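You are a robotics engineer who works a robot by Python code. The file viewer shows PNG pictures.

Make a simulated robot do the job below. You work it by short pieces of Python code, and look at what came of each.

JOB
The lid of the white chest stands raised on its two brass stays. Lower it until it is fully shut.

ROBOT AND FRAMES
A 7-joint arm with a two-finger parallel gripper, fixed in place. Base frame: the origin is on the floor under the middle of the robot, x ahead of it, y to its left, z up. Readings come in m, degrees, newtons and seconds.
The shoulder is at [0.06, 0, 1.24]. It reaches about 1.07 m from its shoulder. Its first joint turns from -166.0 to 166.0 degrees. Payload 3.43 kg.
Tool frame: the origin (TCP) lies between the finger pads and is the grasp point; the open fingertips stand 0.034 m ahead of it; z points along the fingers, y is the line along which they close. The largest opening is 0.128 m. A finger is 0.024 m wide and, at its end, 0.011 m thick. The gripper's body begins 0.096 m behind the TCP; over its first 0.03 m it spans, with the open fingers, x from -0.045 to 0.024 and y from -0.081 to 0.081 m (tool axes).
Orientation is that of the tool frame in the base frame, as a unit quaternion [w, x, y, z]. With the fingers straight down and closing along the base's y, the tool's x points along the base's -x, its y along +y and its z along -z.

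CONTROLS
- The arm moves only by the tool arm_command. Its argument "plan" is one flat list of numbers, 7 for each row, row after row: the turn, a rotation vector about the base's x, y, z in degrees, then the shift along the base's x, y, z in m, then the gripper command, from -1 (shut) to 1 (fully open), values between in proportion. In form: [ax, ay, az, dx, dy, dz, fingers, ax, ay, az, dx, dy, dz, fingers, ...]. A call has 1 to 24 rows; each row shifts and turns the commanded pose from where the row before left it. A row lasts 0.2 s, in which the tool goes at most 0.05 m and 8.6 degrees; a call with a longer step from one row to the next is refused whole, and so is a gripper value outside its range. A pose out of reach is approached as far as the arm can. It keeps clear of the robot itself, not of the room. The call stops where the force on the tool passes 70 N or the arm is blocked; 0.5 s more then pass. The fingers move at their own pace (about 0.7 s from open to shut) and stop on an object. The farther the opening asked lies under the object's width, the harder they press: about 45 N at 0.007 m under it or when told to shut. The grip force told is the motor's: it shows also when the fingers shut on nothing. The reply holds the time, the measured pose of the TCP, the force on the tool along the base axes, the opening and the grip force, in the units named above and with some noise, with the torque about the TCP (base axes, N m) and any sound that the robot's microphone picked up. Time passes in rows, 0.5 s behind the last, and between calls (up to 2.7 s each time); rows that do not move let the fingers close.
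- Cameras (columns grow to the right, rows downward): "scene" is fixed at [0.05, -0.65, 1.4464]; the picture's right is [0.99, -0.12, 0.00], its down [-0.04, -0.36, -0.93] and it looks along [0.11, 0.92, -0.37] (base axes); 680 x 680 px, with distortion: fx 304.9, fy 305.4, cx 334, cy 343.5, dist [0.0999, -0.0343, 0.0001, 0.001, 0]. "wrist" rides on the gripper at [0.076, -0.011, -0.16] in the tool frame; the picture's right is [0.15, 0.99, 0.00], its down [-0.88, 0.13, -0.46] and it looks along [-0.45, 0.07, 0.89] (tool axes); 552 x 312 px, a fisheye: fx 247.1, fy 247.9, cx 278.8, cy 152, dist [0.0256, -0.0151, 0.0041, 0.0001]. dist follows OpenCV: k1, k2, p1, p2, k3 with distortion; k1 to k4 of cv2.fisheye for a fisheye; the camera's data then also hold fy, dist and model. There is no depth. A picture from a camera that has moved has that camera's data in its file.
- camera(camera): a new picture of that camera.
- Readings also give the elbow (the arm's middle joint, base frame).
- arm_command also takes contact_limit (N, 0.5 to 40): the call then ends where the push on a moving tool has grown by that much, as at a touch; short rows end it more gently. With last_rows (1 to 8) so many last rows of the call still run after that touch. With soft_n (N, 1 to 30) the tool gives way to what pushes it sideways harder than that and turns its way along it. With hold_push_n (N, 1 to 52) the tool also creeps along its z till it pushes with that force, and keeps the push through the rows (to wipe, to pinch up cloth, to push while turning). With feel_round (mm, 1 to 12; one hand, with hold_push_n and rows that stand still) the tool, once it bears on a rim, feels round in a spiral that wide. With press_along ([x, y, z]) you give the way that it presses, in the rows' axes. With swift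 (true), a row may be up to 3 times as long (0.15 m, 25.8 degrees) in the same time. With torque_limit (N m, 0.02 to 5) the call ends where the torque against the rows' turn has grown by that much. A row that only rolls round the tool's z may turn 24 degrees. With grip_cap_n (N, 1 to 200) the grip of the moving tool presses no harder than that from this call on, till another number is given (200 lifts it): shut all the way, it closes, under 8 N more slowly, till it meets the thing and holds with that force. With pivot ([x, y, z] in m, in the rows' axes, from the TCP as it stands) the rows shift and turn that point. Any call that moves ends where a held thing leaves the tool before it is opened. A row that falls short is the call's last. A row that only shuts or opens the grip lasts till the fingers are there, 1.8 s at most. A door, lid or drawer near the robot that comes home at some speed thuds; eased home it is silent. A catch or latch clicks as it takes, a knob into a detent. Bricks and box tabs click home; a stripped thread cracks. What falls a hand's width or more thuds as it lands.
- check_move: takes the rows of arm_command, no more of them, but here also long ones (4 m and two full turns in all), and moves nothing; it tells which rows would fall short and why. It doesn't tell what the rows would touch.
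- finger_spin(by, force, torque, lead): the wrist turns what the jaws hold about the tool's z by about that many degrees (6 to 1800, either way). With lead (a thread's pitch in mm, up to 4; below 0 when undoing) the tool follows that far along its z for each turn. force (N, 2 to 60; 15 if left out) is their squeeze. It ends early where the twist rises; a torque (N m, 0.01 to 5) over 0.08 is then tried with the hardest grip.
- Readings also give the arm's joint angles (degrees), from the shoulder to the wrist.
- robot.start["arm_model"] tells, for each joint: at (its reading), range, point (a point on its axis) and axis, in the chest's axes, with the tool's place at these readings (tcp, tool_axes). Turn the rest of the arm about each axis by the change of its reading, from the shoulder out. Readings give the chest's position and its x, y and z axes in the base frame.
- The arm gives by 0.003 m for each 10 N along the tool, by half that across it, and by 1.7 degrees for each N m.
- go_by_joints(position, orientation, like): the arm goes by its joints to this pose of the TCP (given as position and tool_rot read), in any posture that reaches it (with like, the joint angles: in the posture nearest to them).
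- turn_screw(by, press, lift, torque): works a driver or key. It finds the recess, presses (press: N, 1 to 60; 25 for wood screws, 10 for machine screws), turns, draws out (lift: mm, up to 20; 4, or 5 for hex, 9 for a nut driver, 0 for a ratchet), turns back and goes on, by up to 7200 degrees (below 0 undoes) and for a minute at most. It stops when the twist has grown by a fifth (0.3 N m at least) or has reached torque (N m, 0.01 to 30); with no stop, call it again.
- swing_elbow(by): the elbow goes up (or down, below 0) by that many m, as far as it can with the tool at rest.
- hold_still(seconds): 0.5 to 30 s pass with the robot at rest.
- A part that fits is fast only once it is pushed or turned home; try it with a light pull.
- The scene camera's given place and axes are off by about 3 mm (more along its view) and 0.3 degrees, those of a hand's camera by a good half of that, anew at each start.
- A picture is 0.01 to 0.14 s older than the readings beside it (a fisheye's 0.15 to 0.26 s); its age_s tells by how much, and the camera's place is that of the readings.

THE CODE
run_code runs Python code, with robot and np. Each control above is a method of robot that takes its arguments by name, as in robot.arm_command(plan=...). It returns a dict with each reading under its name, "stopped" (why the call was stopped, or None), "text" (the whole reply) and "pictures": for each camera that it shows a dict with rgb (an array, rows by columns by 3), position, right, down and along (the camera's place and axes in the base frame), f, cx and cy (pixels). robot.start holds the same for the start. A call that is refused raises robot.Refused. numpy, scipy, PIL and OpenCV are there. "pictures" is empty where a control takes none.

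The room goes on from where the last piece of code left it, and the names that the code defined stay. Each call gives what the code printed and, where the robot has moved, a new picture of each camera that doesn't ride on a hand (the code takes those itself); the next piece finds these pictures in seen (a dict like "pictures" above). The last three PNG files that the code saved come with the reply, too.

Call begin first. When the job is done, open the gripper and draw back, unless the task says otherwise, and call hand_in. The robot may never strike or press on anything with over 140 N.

Request:
begin()

```text
The code runs in /workdir/runs/start0.
time_s: 0.0
position: [0.5379, 0.2707, 1.1725]
tool_rot: [0.0, -0.001, 1.0, 0.0]
wrist_force: [-0.2, 0.0, 1.0]
wrist_torque: [-0.03, 0.04, -0.01]
width: 0.1279
gripper_force: 0.0
joint angles: [-78.0, 102.1, 75.8, 102.0, -105.0, -101.0, -27.0]
elbow: [0.1842, 0.4049, 1.3399]
chest position: [0.0596, 0.0005, 1.2397]
chest axes: [[1.0, 0.0017, 0.0], [-0.0017, 1.0, -0.0001], [0.0, 0.0001, 1.0]]
at 0 s; pictures: scene
```

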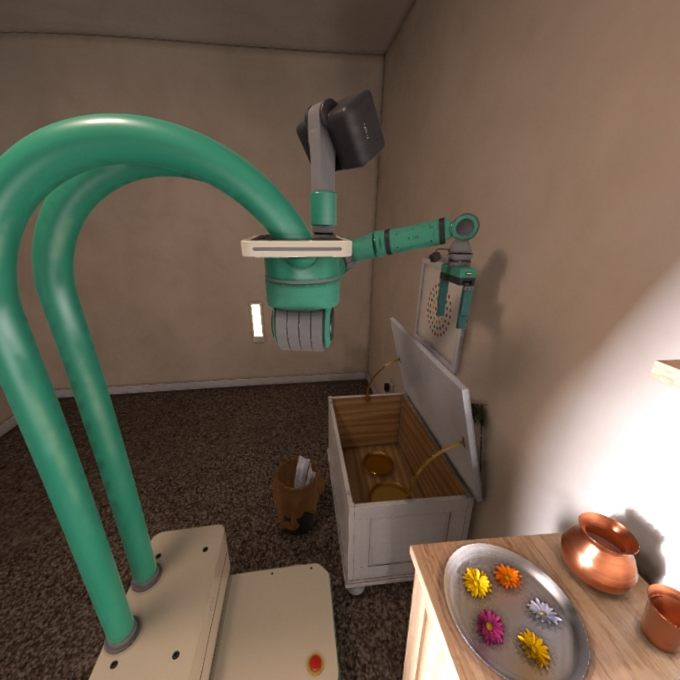

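```python
from PIL import Image
import cv2
print(robot.start.keys())
print(robot.start['arm_model'])
print(robot.start['text'])
s=robot.start['pictures']['scene']
print({k:v for k,v in s.items() if k!='rgb'})
Image.fromarray(s['rgb'][290:620,290:530]).resize((960,1320),Image.LANCZOS).save('a.png')
r=robot.camera(camera='wrist')
w=r['pictures']['wrist']
print({k:v for k,v in w.items() if k!='rgb'})
Image.fromarray(w['rgb']).resize((1104,624),Image.LANCZOS).save('b.png')
```

```text
dict_keys(['stopped', 'text', 'time_s', 'position', 'tool_rot', 'wrist_force', 'wrist_torque', 'width', 'gripper_force', 'joint angles', 'elbow', 'chest position', 'chest axes', 'pictures', 'arm_model'])
{'at': [-78.03, 102.07, 75.78, 101.98, -105.02, -101.05, -26.96], 'range': [[-164.0, 164.0], [-84.0, 124.0], [-147.0, 147.0], [2.0, 147.0], [-164.0, 164.0], [-115.0, 115.0], [-172.0, 172.0]], 'point': [[0.0, -0.0001, 0.1002], [0.0, -0.0001, 0.0002], [0.0265, 0.1246, 0.0274], [0.1262, 0.4054, 0.1008], [0.2501, 0.3865, 0.1347], [0.4794, 0.27, 0.185], [0.4794, 0.27, 0.115]], 'axis': [[0.0, 0.0001, -1.0], [0.9782, -0.2074, 0.0], [0.2029, 0.9566, 0.2092], [0.2824, 0.1474, -0.9479], [0.8751, -0.4444, 0.1916], [-0.4528, -0.8916, 0.0], [0.0, 0.0, -1.0]], 'slides': [False, False, False, False, False, False, False], 'tcp': [0.4794, 0.27, -0.066], 'tool_axes': [[-1.0, -0.0007, 0.0], [-0.0007, 1.0, 0.0], [0.0, 0.0, -1.0]]}
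time_s: 0.0
position: [0.5379, 0.2707, 1.1725]
tool_rot: [0.0, -0.001, 1.0, 0.0]
wrist_force: [-0.2, 0.0, 1.0]
wrist_torque: [-0.03, 0.04, -0.01]
width: 0.1279
gripper_force: 0.0
joint angles: [-78.0, 102.1, 75.8, 102.0, -105.0, -101.0, -27.0]
elbow: [0.1842, 0.4049, 1.3399]
chest position: [0.0596, 0.0005, 1.2397]
chest axes: [[1.0, 0.0017, 0.0], [-0.0017, 1.0, -0.0001], [0.0, 0.0001, 1.0]]
{'position': array([ 0.05  , -0.65  ,  1.4464]), 'right': array([ 0.993, -0.118,  0.   ]), 'down': array([-0.0433, -0.3647, -0.9301]), 'along': array([ 0.1097,  0.9236, -0.3673]), 'f': 304.9, 'cx': 334.0, 'cy': 343.5, 'fy': 305.4, 'dist': array([ 0.0999, -0.0343,  0.0001,  0.001 ,  0.    ]), 'model': 'radial', 'age_s': 0.085}
{'position': array([0.4622, 0.2599, 1.3319]), 'right': array([-1.486e-01,  9.889e-01,  2.000e-04]), 'down': array([0.8802, 0.1322, 0.4558]), 'along': array([ 0.4508,  0.0678, -0.89  ]), 'f': 247.1, 'cx': 278.8, 'cy': 152.0, 'fy': 247.9, 'dist': array([ 0.0256, -0.0151,  0.0041,  0.0001]), 'model': 'fisheye', 'age_s': 0.195}
at 0 s; pictures: a.png, b.png
```

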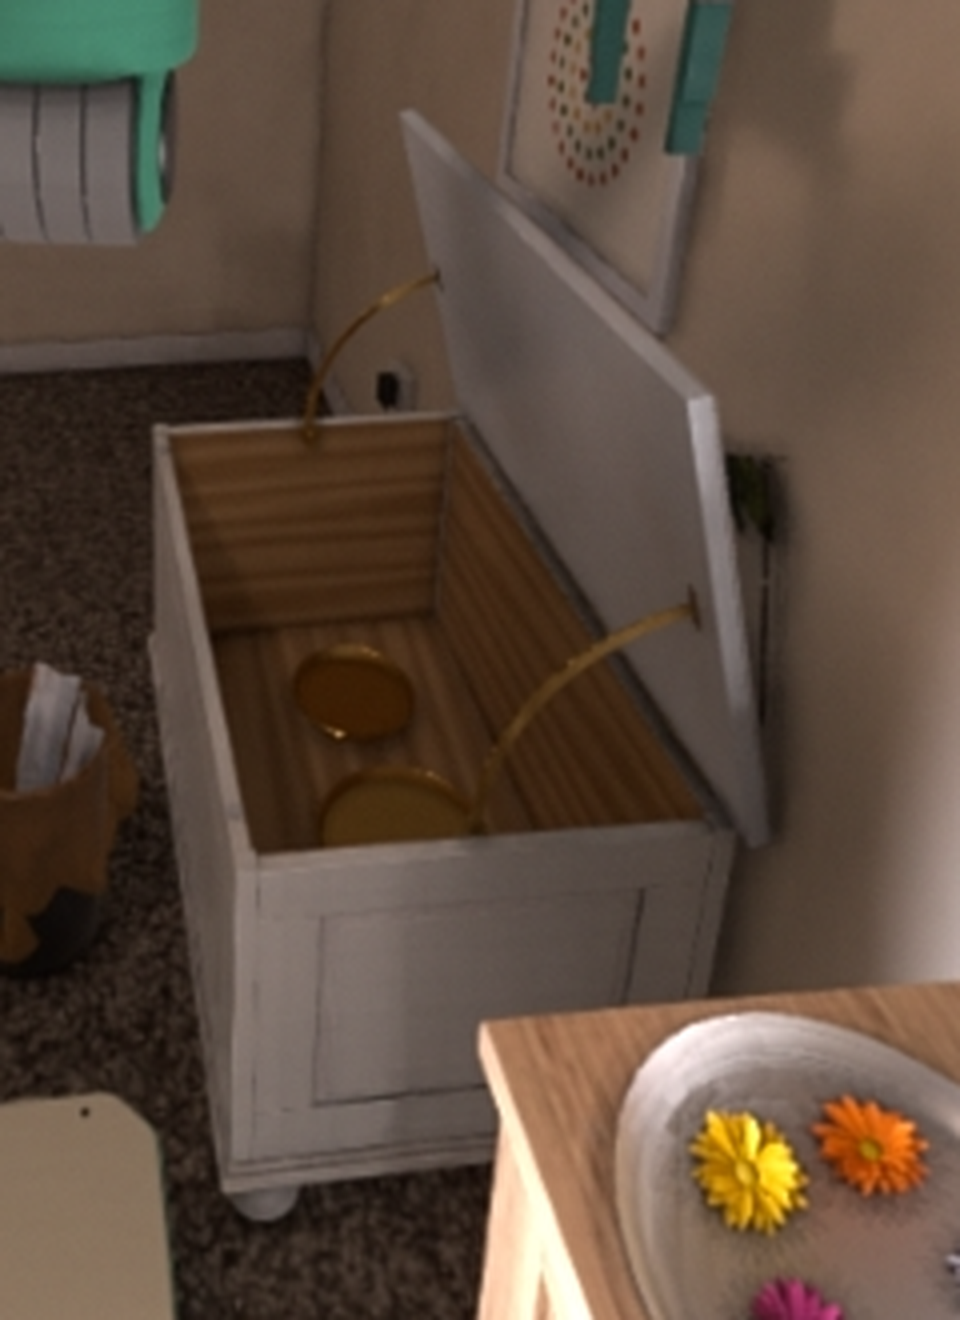

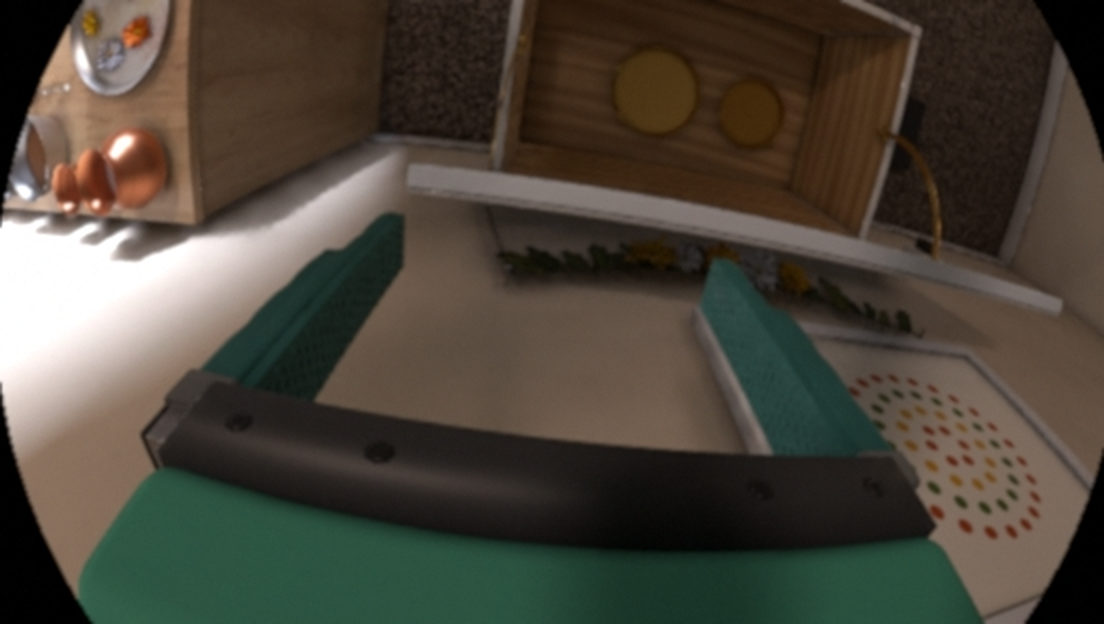

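```python
from scipy.spatial.transform import Rotation as Rot
def ray(c,u,v):
    K=np.array([[c['f'],0,c['cx']],[0,c['fy'],c['cy']],[0,0,1.]])
    p=np.array([[[u,v]]],float)
    if c['model']=='fisheye':
        n=cv2.fisheye.undistortPoints(p,K,np.array(c['dist'],float).reshape(4,1))[0,0]
    else:
        n=cv2.undistortPointsIter(p,K,np.array(c['dist'],float),None,None,(3,100,1e-9))[0,0]
    d=n[0]*c['right']+n[1]*c['down']+c['along']
    return np.array(c['position']),d/np.linalg.norm(d)
def proj(c,P):
    P=np.atleast_2d(P)-c['position']
    X=np.stack([P@c['right'],P@c['down'],P@c['along']],1)
    K=np.array([[c['f'],0,c['cx']],[0,c['fy'],c['cy']],[0,0,1.]])
    if c['model']=='fisheye':
        rr=np.hypot(X[:,0],X[:,1]);th=np.arctan2(rr,X[:,2]);k=c['dist']
        td=th*(1+k[0]*th**2+k[1]*th**4+k[2]*th**6+k[3]*th**8)
        return np.stack([c['f']*td*X[:,0]/rr+c['cx'],c['fy']*td*X[:,1]/rr+c['cy']],1)
    return cv2.projectPoints(X,np.zeros(3),np.zeros(3),K,np.array(c['dist'],float))[0][:,0]
def tri(*rays):
    A=np.zeros((3,3));b=np.zeros(3)
    for o,d in rays:
        M=np.eye(3)-np.outer(d,d);A+=M;b+=M@o
    p=np.linalg.solve(A,b)
    return p.round(4),[round(float(np.linalg.norm(np.cross(p-o,d))),4) for o,d in rays]
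S=lambda u,v:ray(s,290+(u+.5)/4-.5,290+(v+.5)/4-.5)
W=lambda u,v:ray(w,(u+.5)/2-.5,(v+.5)/2-.5)
for n,a,b in [('near in',(690,400),(408,167)),('near out',(712,398),(408,190)),('far in',(402,115),(1061,299)),('far out',(415,110),(1058,311)),
  ('far front rim',(155,428),(920,28)),('far back rim',(462,415),(866,236)),('near back rim',(732,828),(492,166)),('stay far',(310,435),(884,133)),('stay far lid',(437,275),(936,258)),('plate',(352,692),(751,113))]:
    print(n,tri(S(*a),W(*b)))
def onz(r,z):
    o,d=r;return (o+d*(z-o[2])/d[2]).round(4)
print(onz(S(265,1215),0))
```

```text
near in (array([0.5515, 0.153 , 0.9522]), [0.0, 0.0])
near out (array([0.5702, 0.1542, 0.9523]), [0.0002, 0.0002])
far in (array([0.5499, 0.9371, 0.953 ]), [0.0034, 0.0034])
far out (array([0.5642, 0.926 , 0.9628]), [0.0034, 0.0034])
far front rim (array([0.2016, 0.9222, 0.4842]), [0.0017, 0.0017])
far back rim (array([0.6553, 0.9158, 0.4847]), [0.0155, 0.0155])
near back rim (array([0.6522, 0.1673, 0.4892]), [0.0109, 0.0109])
stay far (array([0.4322, 0.903 , 0.4677]), [0.0023, 0.0023])
stay far lid (array([0.5996, 0.8893, 0.7285]), [0.0056, 0.0056])
plate (array([0.474 , 0.7466, 0.1274]), [0.0002, 0.0002])
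[0.2396 0.1852 0.    ]
at 0 s; pictures: none, as the robot has not moved
```

```python
def q2R(q): return Rot.from_quat([q[1],q[2],q[3],q[0]])
def R2q(R):
    q=R.as_quat();return [float(q[3]),float(q[0]),float(q[1]),float(q[2])]
last=robot.start
def brief(r):
    print('t',r['time_s'],'p',r['position'],'q',r['tool_rot'],'F',r['wrist_force'],'T',r['wrist_torque'],'w',r['width'],'g',r['gripper_force'],'J',r['joint angles'],'el',r['elbow'],'stop',r['stopped'])
def rows_to(p,R=None,g=1,step=0.04,ang=7,frm=None):
    frm=frm or last
    p0=np.array(frm['position']);R0=q2R(frm['tool_rot'])
    d=np.array(p)-p0
    rv=np.zeros(3) if R is None else (R*R0.inv()).as_rotvec(degrees=True)
    n=int(max(1,np.ceil(np.linalg.norm(d)/step),np.ceil(np.linalg.norm(rv)/ang)))
    return [list(rv/n)+list(d/n)+[g]]*n
def flat(rows): return [float(x) for r in rows for x in r]
def run(rows,**k):
    global last
    for i in range(0,len(rows),24):
        last=robot.arm_command(plan=flat(rows[i:i+24]),**k)
        if last['stopped']: break
    brief(last);return last
def wpic(name,sc=2):
    c=robot.camera(camera='wrist')['pictures']['wrist']
    Image.fromarray(c['rgb']).resize((552*sc,312*sc),Image.LANCZOS).save(name);return c
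rows=rows_to([0.30,0.50,1.12])
print(robot.check_move(plan=flat(rows))['text'])
run(rows)
w2=wpic('a.png',3)
```

```text
every row is in reach
t 2.3 p [0.3013, 0.4988, 1.1218] q [0.001, -0.001, 1.0, -0.002] F [-0.4, -0.3, 0.9] T [0.0, -0.03, -0.02] w 0.1279 g 0.1 J [-113.0, 98.0, 79.0, 103.8, -100.7, -98.6, 7.5] el [-0.0701, 0.4088, 1.31] stop None
at 2 s; pictures: scene, a.png
```

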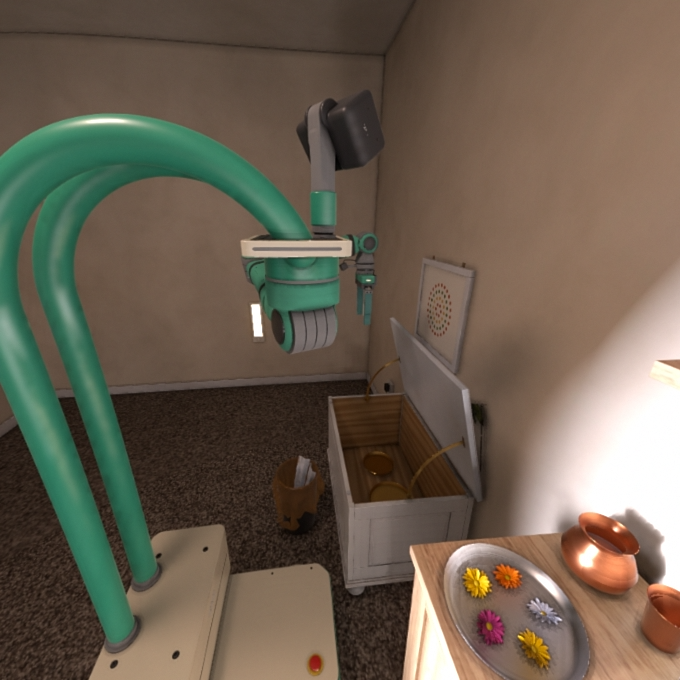

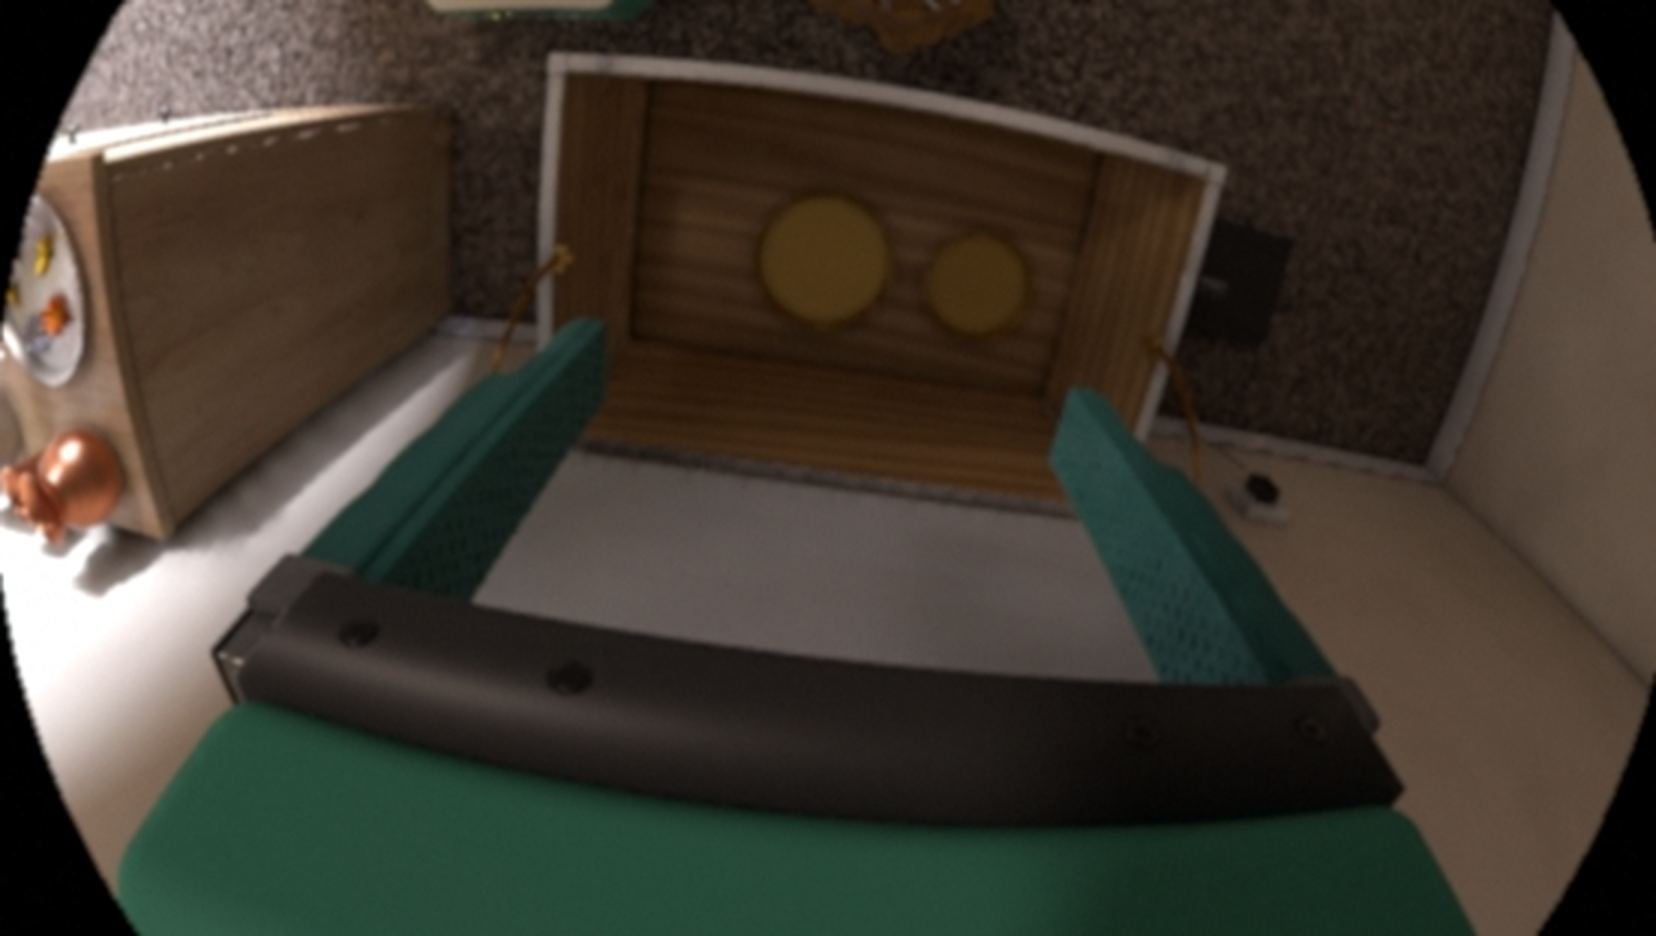

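```python
Rdown=q2R([0,0,1,0])
R1=Rot.from_euler('y',-35,degrees=True)*Rdown
rows=rows_to([0.33,0.50,1.0],R1)
print(robot.check_move(plan=flat(rows))['text'])
run(rows)
w3=wpic('a.png',3)
```

```text
every row is in reach
t 3.7 p [0.3303, 0.5019, 0.9995] q [0.299, 0.001, 0.954, 0.002] F [0.0, 0.4, 0.6] T [0.01, 0.0, -0.01] w 0.1279 g 0.0 J [-127.3, 72.1, 80.7, 113.8, -86.5, -71.9, 17.1] el [-0.1576, 0.3563, 1.1142] stop None
at 4 s; pictures: scene, a.png
```

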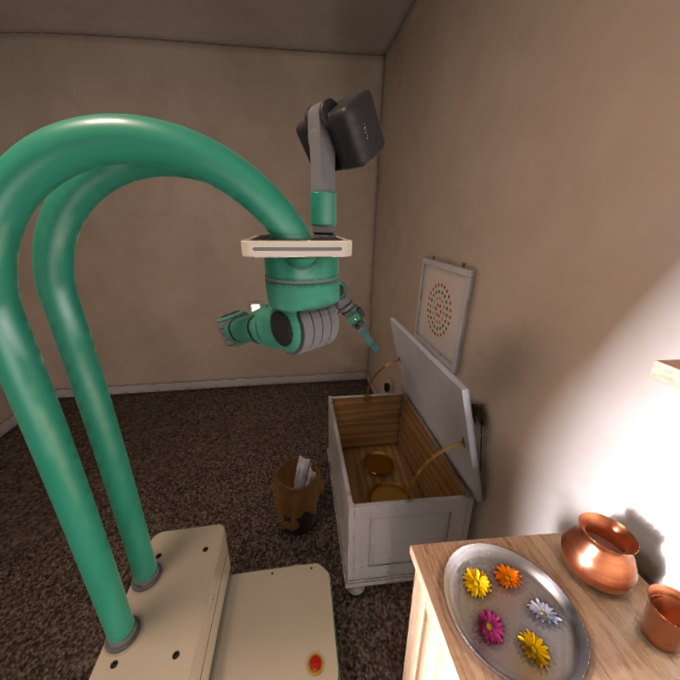

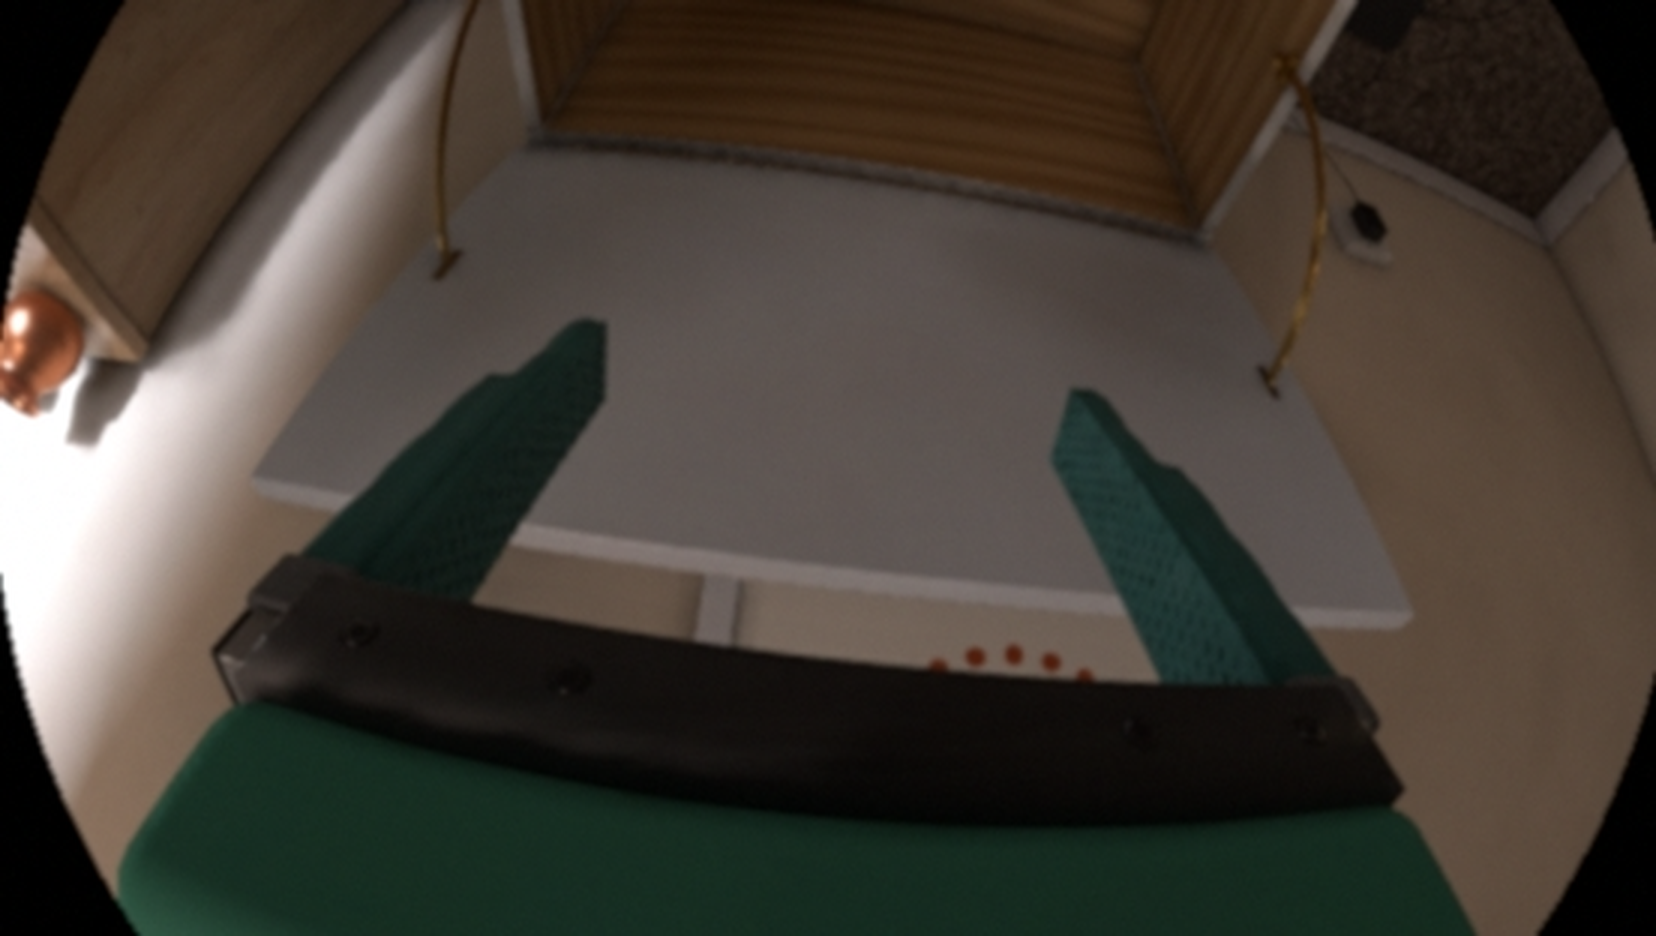

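```python
def Wn(c,sc): return lambda u,v:ray(c,(u+.5)/sc-.5,(v+.5)/sc-.5)
W2=Wn(w2,3);W3=Wn(w3,3)
print('near in',tri(S(690,400),W(408,167),W3(254,474)))
print('near out',tri(S(712,398),W(408,190),W3(254,490)))
print('far in',tri(S(402,115),W(1061,299),W3(1412,612)))
print('far out',tri(S(415,110),W(1058,311),W3(1408,627)))
print('far front rim',tri(S(155,428),W(920,28),W2(1226,168)))
print('near front rim',tri(S(235,868),W2(549,54)))
print('near back rim',tri(S(732,828),W3(528,132)))
print('far back rim',tri(S(462,415),W3(1213,238)))
print('stay lid near',tri(S(693,610),W3(446,264)))
print('stay lid far',tri(S(437,275),W3(1270,381)))
print('stay box far',tri(S(310,435),W3(1286,66),W2(1156,346)))
print('sideboard back corner',tri(W(198,222),W3(143,360),W2(166,538)))
print('wall corner',tri(W(1003,262),W3(1545,243),W2(1440,484)))
print('pic corner',tri(S(500,178),W(972,349)))
Image.fromarray(seen['scene']['rgb'][370:520,420:520]).resize((800,1200),Image.BICUBIC).save('a.png')
```

```text
near in (array([0.5513, 0.1528, 0.9503]), [0.0018, 0.0007, 0.0022])
near out (array([0.5667, 0.1503, 0.9545]), [0.0006, 0.0053, 0.0055])
far in (array([0.5508, 0.9426, 0.951 ]), [0.004, 0.0031, 0.001])
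far out (array([0.5685, 0.951 , 0.9545]), [0.0065, 0.0043, 0.0053])
far front rim (array([0.2012, 0.9271, 0.4811]), [0.0024, 0.0023, 0.0019])
near front rim (array([0.1996, 0.172 , 0.4847]), [0.0, 0.0])
near back rim (array([0.6654, 0.169 , 0.4837]), [0.0014, 0.0014])
far back rim (array([0.6839, 0.9452, 0.4603]), [0.001, 0.001])
stay lid near (array([0.6099, 0.1903, 0.7186]), [0.0025, 0.0025])
stay lid far (array([0.6082, 0.8965, 0.7232]), [0.0008, 0.0008])
stay box far (array([0.4357, 0.9047, 0.4663]), [0.0013, 0.0066, 0.006])
sideboard back corner (array([ 0.679 , -0.1911,  0.802 ]), [0.0013, 0.0022, 0.0032])
wall corner (array([0.6758, 1.9199, 0.1236]), [0.0165, 0.005, 0.0159])
pic corner (array([0.6851, 0.9072, 0.8641]), [0.005, 0.005])
at 4 s; pictures: a.png
```

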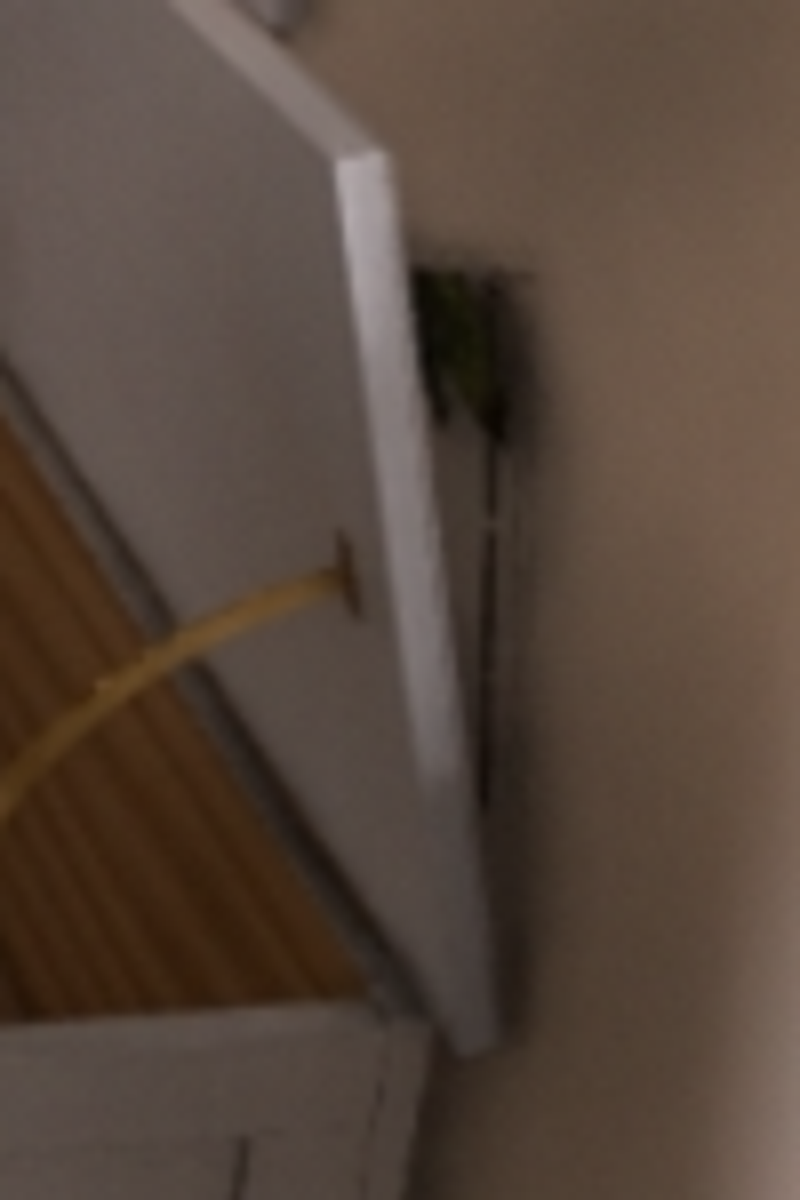

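```python
H=np.array([0.665,0,0.484]);L=0.481;T=0.018
def uv(th):
    a=np.radians(th);return np.array([-np.cos(a),0,np.sin(a)]),np.array([np.sin(a),0,np.cos(a)])
def toolR(phi,sg):
    u,n=uv(phi);z=-u;x=np.array([0,sg,0.]);y=np.cross(z,x)
    return Rot.from_matrix(np.stack([x,y,z],1))
def pose(th,phi,r,y,sg,off=T/2):
    u,n=uv(th);p=H+u*r+n*off;p[1]=y
    return p,toolR(phi,sg)
def rows_path(poses,g,frm=None):
    frm=frm or last
    p0=np.array(frm['position']);R0=q2R(frm['tool_rot']);rows=[]
    for p,R in poses:
        rows.append(list((R*R0.inv()).as_rotvec(degrees=True))+list(p-p0)+[g]);p0,R0=p,R
    return rows
for sg in (1,-1):
  for y in (0.3,0.4):
    for mn in (0,25):
        ps=[pose(76,76,L+0.10,y,sg)]+[pose(th,max(th,mn),L+0.01,y,sg) for th in (76,70,60,50,40,30,25,20,15,10,5,0,-2)]
        print(sg,y,mn,robot.check_move(plan=flat(rows_path(ps,0)))['text'])
```

```text
1 0.3 0 would fall short: row 14 (row 14: the arm is stretched; short by 0.008 m and 0.0 degrees; no clear posture reaches the last pose from here; it does with the tool turned by [0.0, 30.0, 0.0] degrees about the base axes)
1 0.3 25 every row is in reach
1 0.4 0 would fall short: row 13, 14 (row 13: the arm is stretched; short by 0.026 m and 3.0 degrees; no clear posture reaches the last pose from here; it does with the tool turned by [0.0, 30.0, 0.0] degrees about the base axes)
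1 0.4 25 every row is in reach
-1 0.3 0 would fall short: row 14 (row 14: the arm is stretched; short by 0.007 m and 0.0 degrees; no clear posture reaches the last pose from here; it does with the tool turned by [0.0, 30.0, 0.0] degrees about the base axes)
-1 0.3 25 every row is in reach
-1 0.4 0 would fall short: row 13, 14 (row 13: the arm is stretched; short by 0.025 m and 3.0 degrees; no clear posture reaches the last pose from here; it does with the tool turned by [0.0, 30.0, 0.0] degrees about the base axes)
-1 0.4 25 every row is in reach
at 4 s; pictures: scene
```

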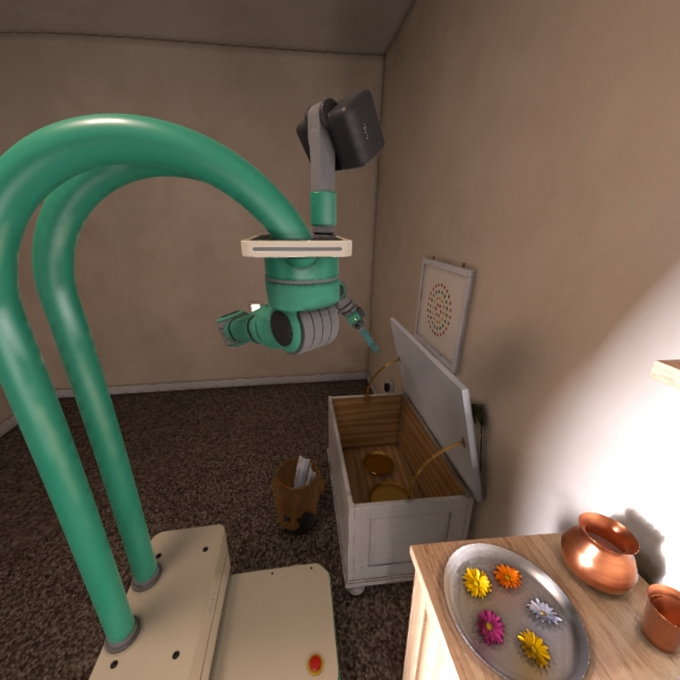

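```python
Y=0.35;SG=1
p,R=pose(76.3,76.3,L+0.10,Y,SG)
run(rows_to([0.42,0.38,1.09],R,g=0))
run(rows_to(p,R,g=0,step=0.025))
w4=wpic('a.png',3)
print(proj(w4,[[0.551,y,0.951] for y in (0.152,0.25,0.35,0.45)])*3+1)
print(proj(w4,[[0.5685,y,0.955] for y in (0.152,0.25,0.35,0.45)])*3+1)
```

```text
t 7.0 p [0.4192, 0.3786, 1.0899] q [0.086, 0.7, 0.704, 0.084] F [0.6, 1.1, -0.2] T [0.0, 0.01, 0.01] w 0.0644 g 0.1 J [-105.3, 91.3, 77.3, 118.2, -94.1, -87.1, 76.3] el [-0.0176, 0.4284, 1.2604] stop None
t 8.7 p [0.5372, 0.3495, 1.0507] q [0.082, 0.704, 0.7, 0.085] F [-0.6, -1.3, -0.3] T [0.14, -0.05, 0.0] w 0.0644 g 0.2 J [-89.5, 90.2, 82.5, 108.2, -88.0, -84.3, 71.5] el [0.1062, 0.4366, 1.2464] stop None
[[764.62034393 709.53846425]
 [784.47304649 548.24729078]
 [815.02965879 317.32335546]
 [855.84092052  35.35724057]]
[[800.60446136 713.30348609]
 [826.89891406 553.14193701]
 [864.26094454 323.92860163]
 [909.47237783  43.8623419 ]]
at 9 s; pictures: scene, a.png
```

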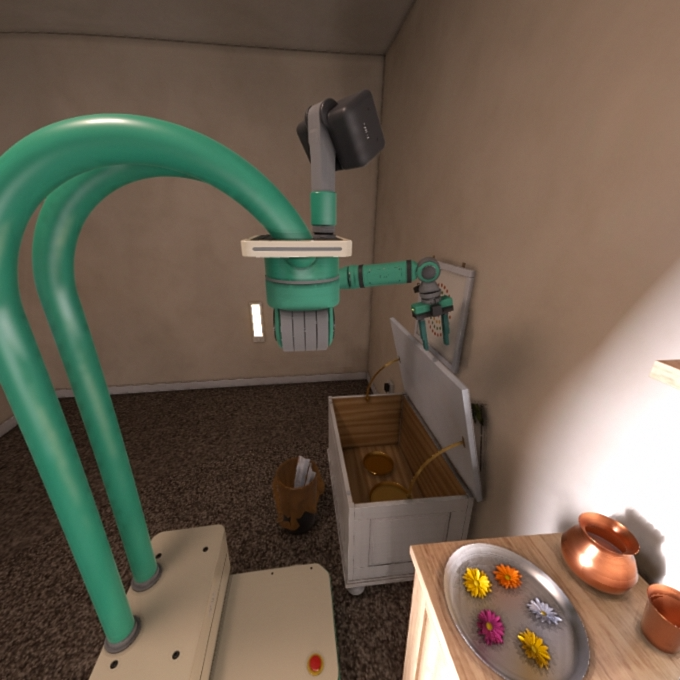

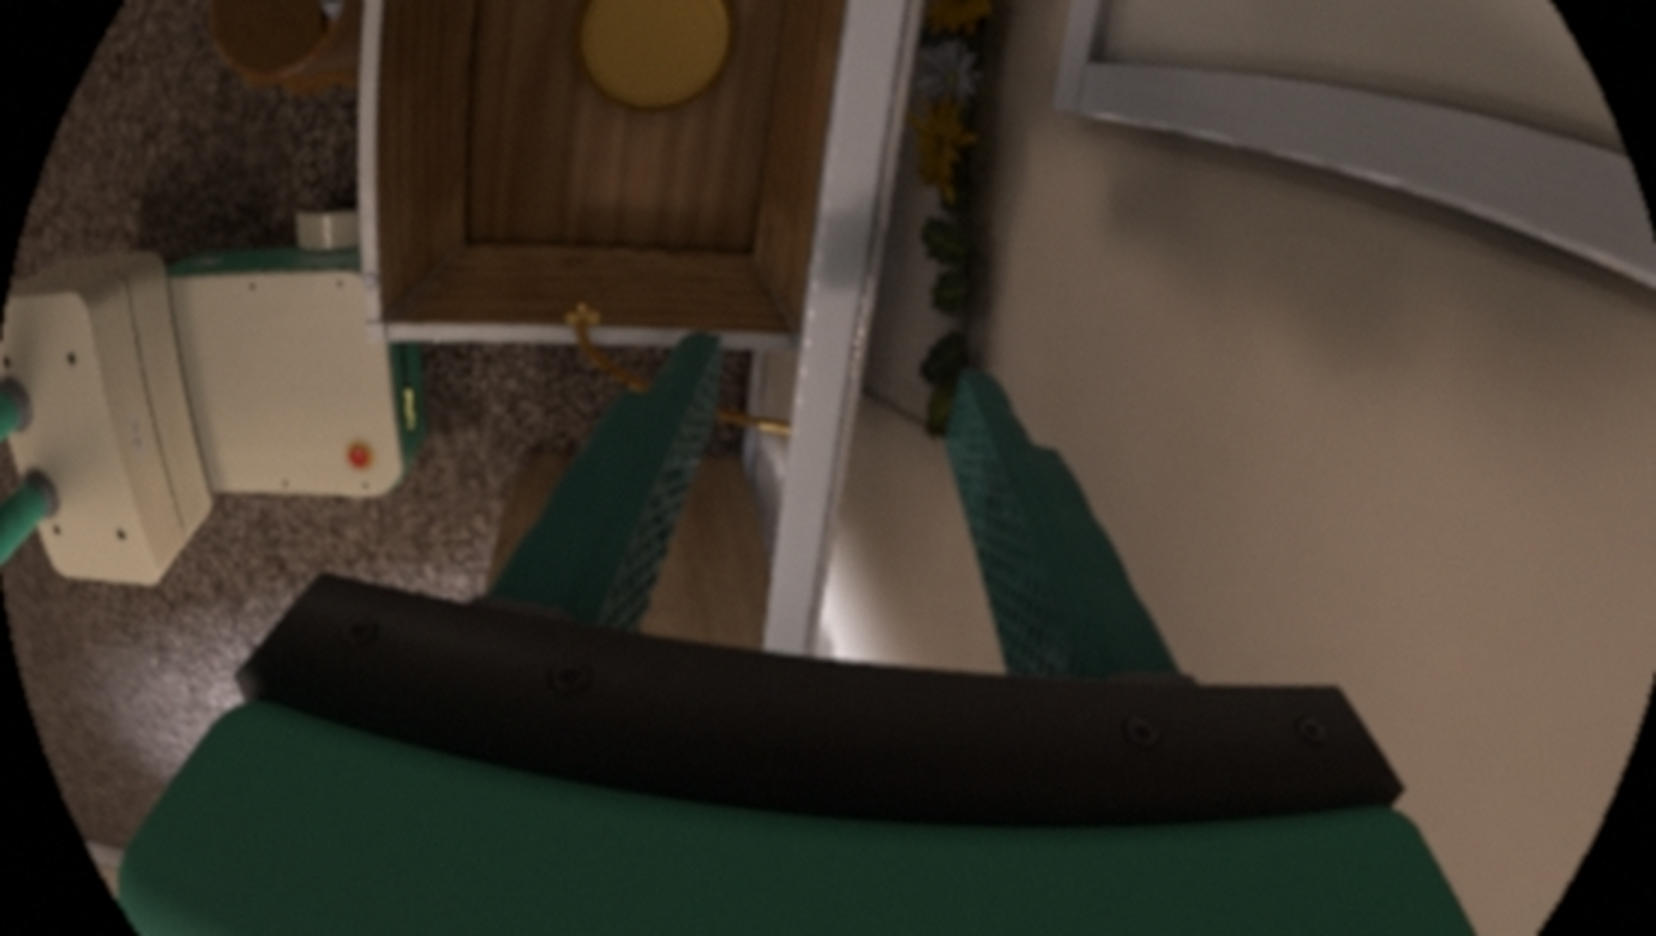

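```python
p,R=pose(76.3,76.3,L+0.004,Y,SG)
run(rows_to(p,R,g=0,step=0.02),contact_limit=6)
r=robot.hold_still(seconds=1);brief(r);F0=np.array(r['wrist_force'])
w5=wpic('a.png',3)
print(proj(w5,[[0.551,y,0.951] for y in (0.152,0.25,0.35,0.40)])*3+1)
print(proj(w5,[[0.5685,y,0.955] for y in (0.152,0.25,0.35,0.40)])*3+1)
```

```text
t 13.0 p [0.5599, 0.3508, 0.9584] q [0.085, 0.703, 0.702, 0.081] F [-0.7, 1.2, -0.1] T [0.0, -0.05, -0.03] w 0.0644 g 0.1 J [-87.3, 83.7, 89.5, 105.0, -80.2, -79.1, 72.3] el [0.1207, 0.4301, 1.1952] stop None
t 14.0 p [0.5598, 0.3508, 0.9585] q [0.086, 0.703, 0.702, 0.082] F [-0.7, -0.2, 0.8] T [-0.03, 0.04, -0.02] w 0.0644 g 0.1 J [-87.3, 83.7, 89.5, 105.0, -80.2, -79.1, 72.3] el [0.1207, 0.4301, 1.1952] stop None
[[747.43280911 869.7447119 ]
 [766.75104375 714.27413864]
 [804.53837428 431.85213671]
 [833.75278811 228.85058101]]
[[791.13960517 873.80193512]
 [822.57310871 719.94109374]
 [876.8504184  441.05341576]
 [913.77227436 240.8830128 ]]
at 14 s; pictures: scene, a.png
```

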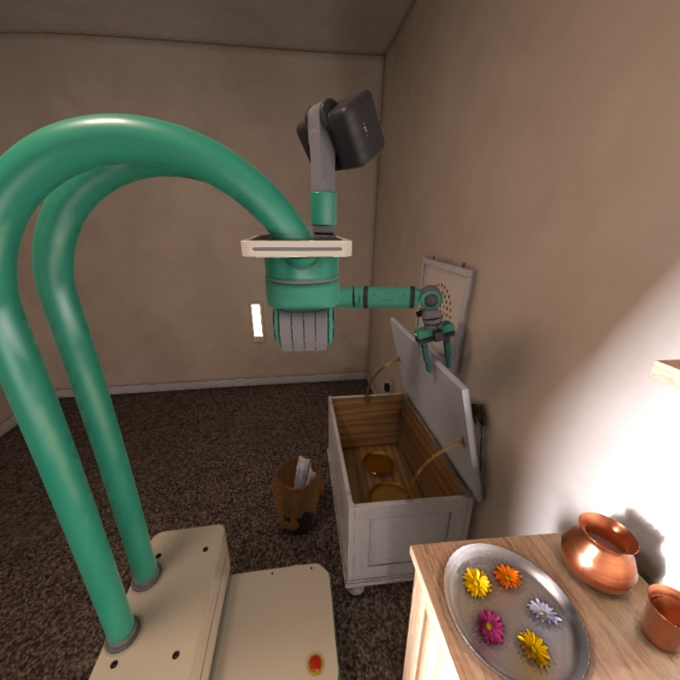

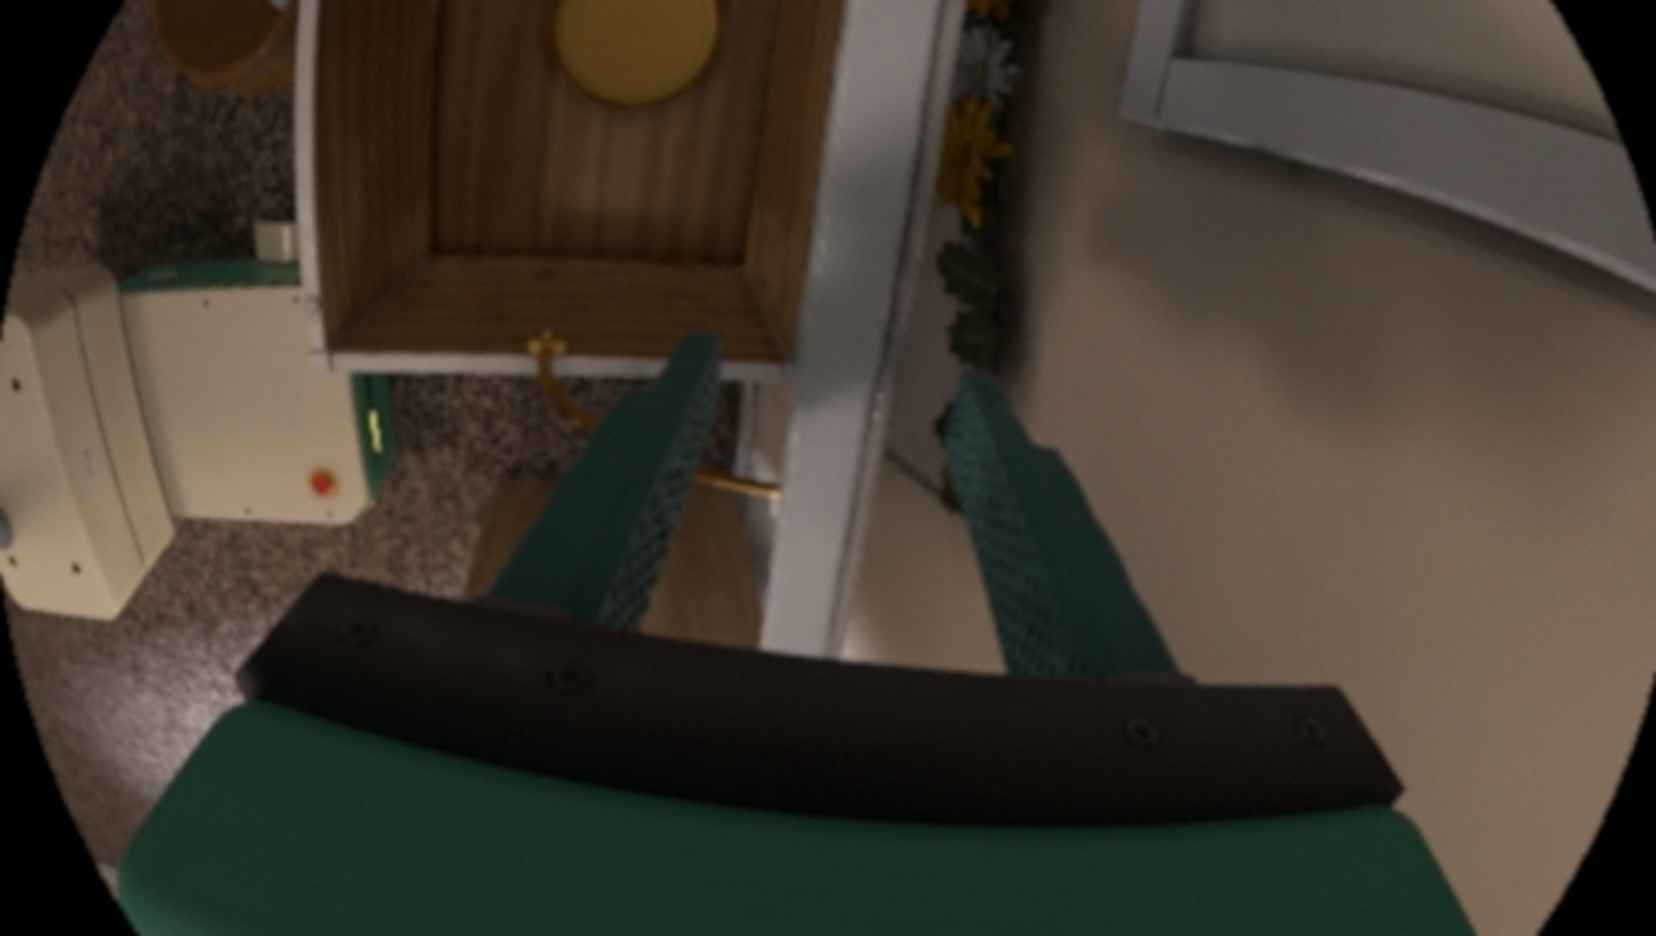

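```python
def gw(wd): return wd/0.064-1
G=gw(0.031)
run([[0]*6+[G]]*4)
def info(r):
    p=np.array(r['position'])-H;th=np.degrees(np.arctan2(p[2],-p[0]))-np.degrees(T/2/L);u,n=uv(th)
    F=np.array(r['wrist_force']);print('  th %.1f r %.4f Fn %.1f Fr %.1f Fy %.1f'%(th,np.hypot(p[0],p[2]),F@n,F@u,F[1]), [l for l in r['text'].split('\n') if 'sound' in l.lower() or 'heard' in l.lower()])
for th in (75,73.5,72):
    ps=[pose(th,th,L+0.004,Y,SG)]
    r=run(rows_path(ps,G)+[[0]*6+[G]]*2,contact_limit=30);info(r)
    if r['stopped']:break
print(r['text'])
w6=wpic('a.png',2)
```

```text
t 15.4 p [0.558, 0.3508, 0.9581] q [0.089, 0.702, 0.701, 0.085] F [0.4, 0.2, -0.5] T [0.04, 0.02, 0.0] w 0.0311 g 0.0 J [-87.7, 83.5, 89.5, 105.3, -79.9, -78.7, 72.3] el [0.1202, 0.4292, 1.1899] stop None
t 16.4 p [0.5491, 0.3489, 0.9551] q [0.09, 0.699, 0.703, 0.094] F [3.2, 0.6, 2.1] T [0.04, -0.17, 0.03] w 0.0316 g 1.9 J [-89.3, 83.0, 89.8, 107.6, -78.4, -78.1, 71.0] el [0.1061, 0.4308, 1.1843] stop None
  th 75.1 r 0.4851 Fn 3.6 Fr 1.2 Fy 0.6 []
t 17.9 p [0.5361, 0.351, 0.9492] q [0.102, 0.701, 0.699, 0.099] F [1.0, -0.3, 1.3] T [-0.02, -0.07, 0.01] w 0.0314 g 0.7 J [-91.9, 81.9, 90.0, 109.9, -77.6, -77.1, 71.9] el [0.0858, 0.4299, 1.1795] stop None
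  th 73.4 r 0.4827 Fn 1.3 Fr 1.0 Fy -0.3 []
t 18.9 p [0.5237, 0.35, 0.9502] q [0.11, 0.699, 0.698, 0.11] F [2.3, -0.4, -0.3] T [-0.01, -0.07, 0.01] w 0.0315 g 0.8 J [-94.5, 81.6, 90.6, 112.7, -76.4, -75.6, 71.4] el [0.0665, 0.4317, 1.1769] stop None
  th 72.1 r 0.4871 Fn 2.1 Fr -1.0 Fy -0.4 []
time_s: 18.9
position: [0.5237, 0.35, 0.9502]
tool_rot: [0.11, 0.699, 0.698, 0.11]
wrist_force: [2.3, -0.4, -0.3]
mean force: [2.1, 0.31, -0.23]
wrist_torque: [-0.01, -0.07, 0.01]
width: 0.0315
gripper_force: 0.8
joint angles: [-94.5, 81.6, 90.6, 112.7, -76.4, -75.6, 71.4]
elbow: [0.0665, 0.4317, 1.1769]
joints allow a turn about the tool's z of: [100.0, -260.0]
chest position: [0.0597, 0.0004, 1.2397]
chest axes: [[1.0, 0.0, 0.0], [0.0, 1.0, -0.0001], [0.0, 0.0001, 1.0]]
at 19 s; pictures: scene, a.png
```

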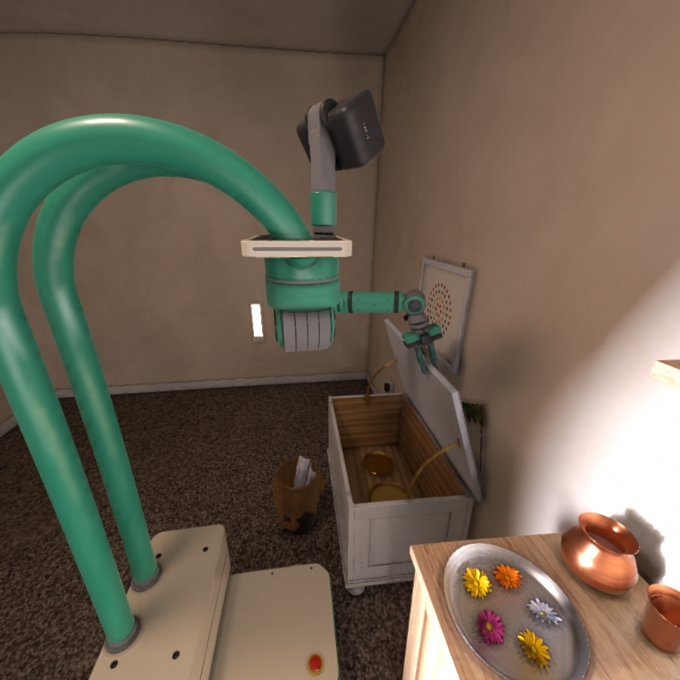

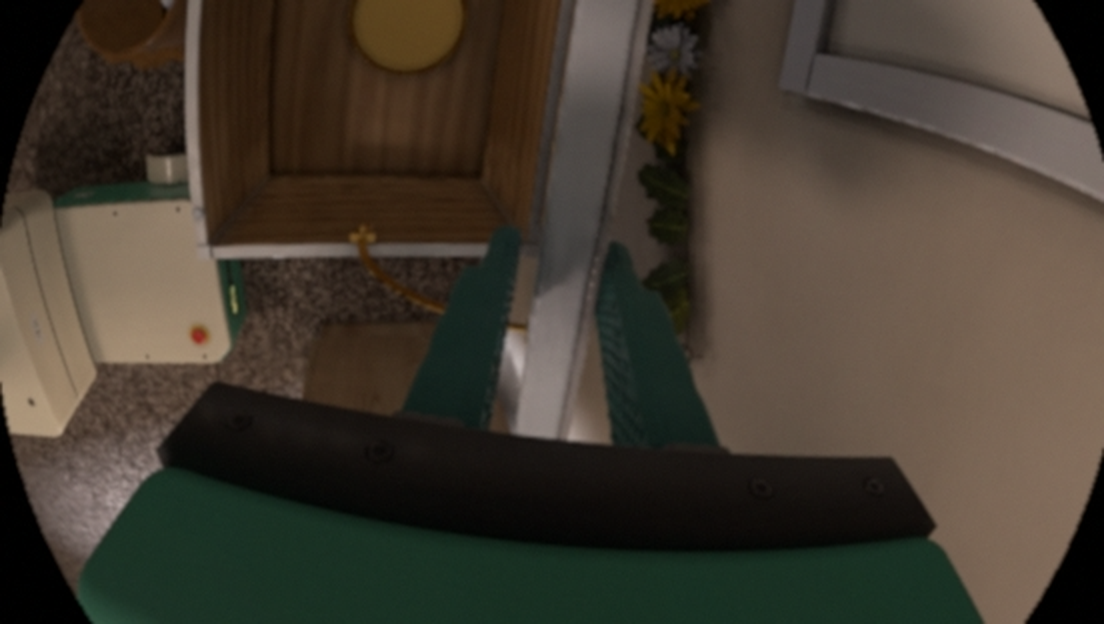

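```python
cur=72
def arc(to,phi=lambda t:t,r=lambda t:L+0.004,g=None,lim=30,step=1.0,off=lambda t:T/2):
    global cur
    g=G if g is None else g
    n=int(np.ceil(abs(to-cur)/step))
    ths=np.linspace(cur,to,n+1)[1:]
    ps=[pose(t,phi(t),r(t),Y,SG,off(t)) for t in ths]
    rr=run(rows_path(ps,g)+[[0]*6+[g]]*3,contact_limit=lim);info(rr)
    print('  ',[l for l in rr['text'].split('\n') if not l.startswith(('time_s','position','tool_rot','wrist_','width','gripper_f','joint','elbow','chest'))])
    if not rr['stopped']: cur=to
    return rr
for to in (66,60,54):
    r=arc(to)
    if r['stopped']:break
w7=wpic('a.png',2)
```

```text
t 21.7 p [0.4765, 0.3505, 0.9309] q [0.148, 0.691, 0.692, 0.145] F [-0.5, 0.4, 0.1] T [0.01, 0.04, 0.0] w 0.0309 g 0.1 J [-104.5, 77.3, 93.0, 120.8, -70.9, -71.0, 73.0] el [-0.0091, 0.4196, 1.1425] stop None
  th 66.1 r 0.4850 Fn -0.4 Fr 0.3 Fy 0.4 []
   ['mean force: [0.23, -0.14, -0.03]']
t 24.6 p [0.4276, 0.3486, 0.9083] q [0.182, 0.683, 0.683, 0.186] F [-2.3, 0.4, -0.7] T [-0.01, 0.03, 0.03] w 0.0317 g 1.4 J [-115.4, 73.4, 97.6, 127.2, -65.1, -64.8, 76.4] el [-0.0825, 0.3917, 1.1123] stop None
  th 59.7 r 0.4862 Fn -2.3 Fr 0.6 Fy 0.4 []
   ['mean force: [-2.48, 0.74, -1.04]']
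t 27.2 p [0.3893, 0.352, 0.8808] q [0.218, 0.673, 0.673, 0.214] F [-3.7, 1.3, -3.6] T [0.04, -0.01, -0.08] w 0.0314 g 2.9 J [-125.9, 69.7, 103.2, 129.4, -63.0, -57.8, 84.0] el [-0.1446, 0.3501, 1.0777] stop None
  th 54.1 r 0.4832 Fn -5.1 Fr -0.7 Fy 1.3 []
   ['mean force: [-3.56, -0.2, -2.25]']
at 27 s; pictures: scene, a.png
```

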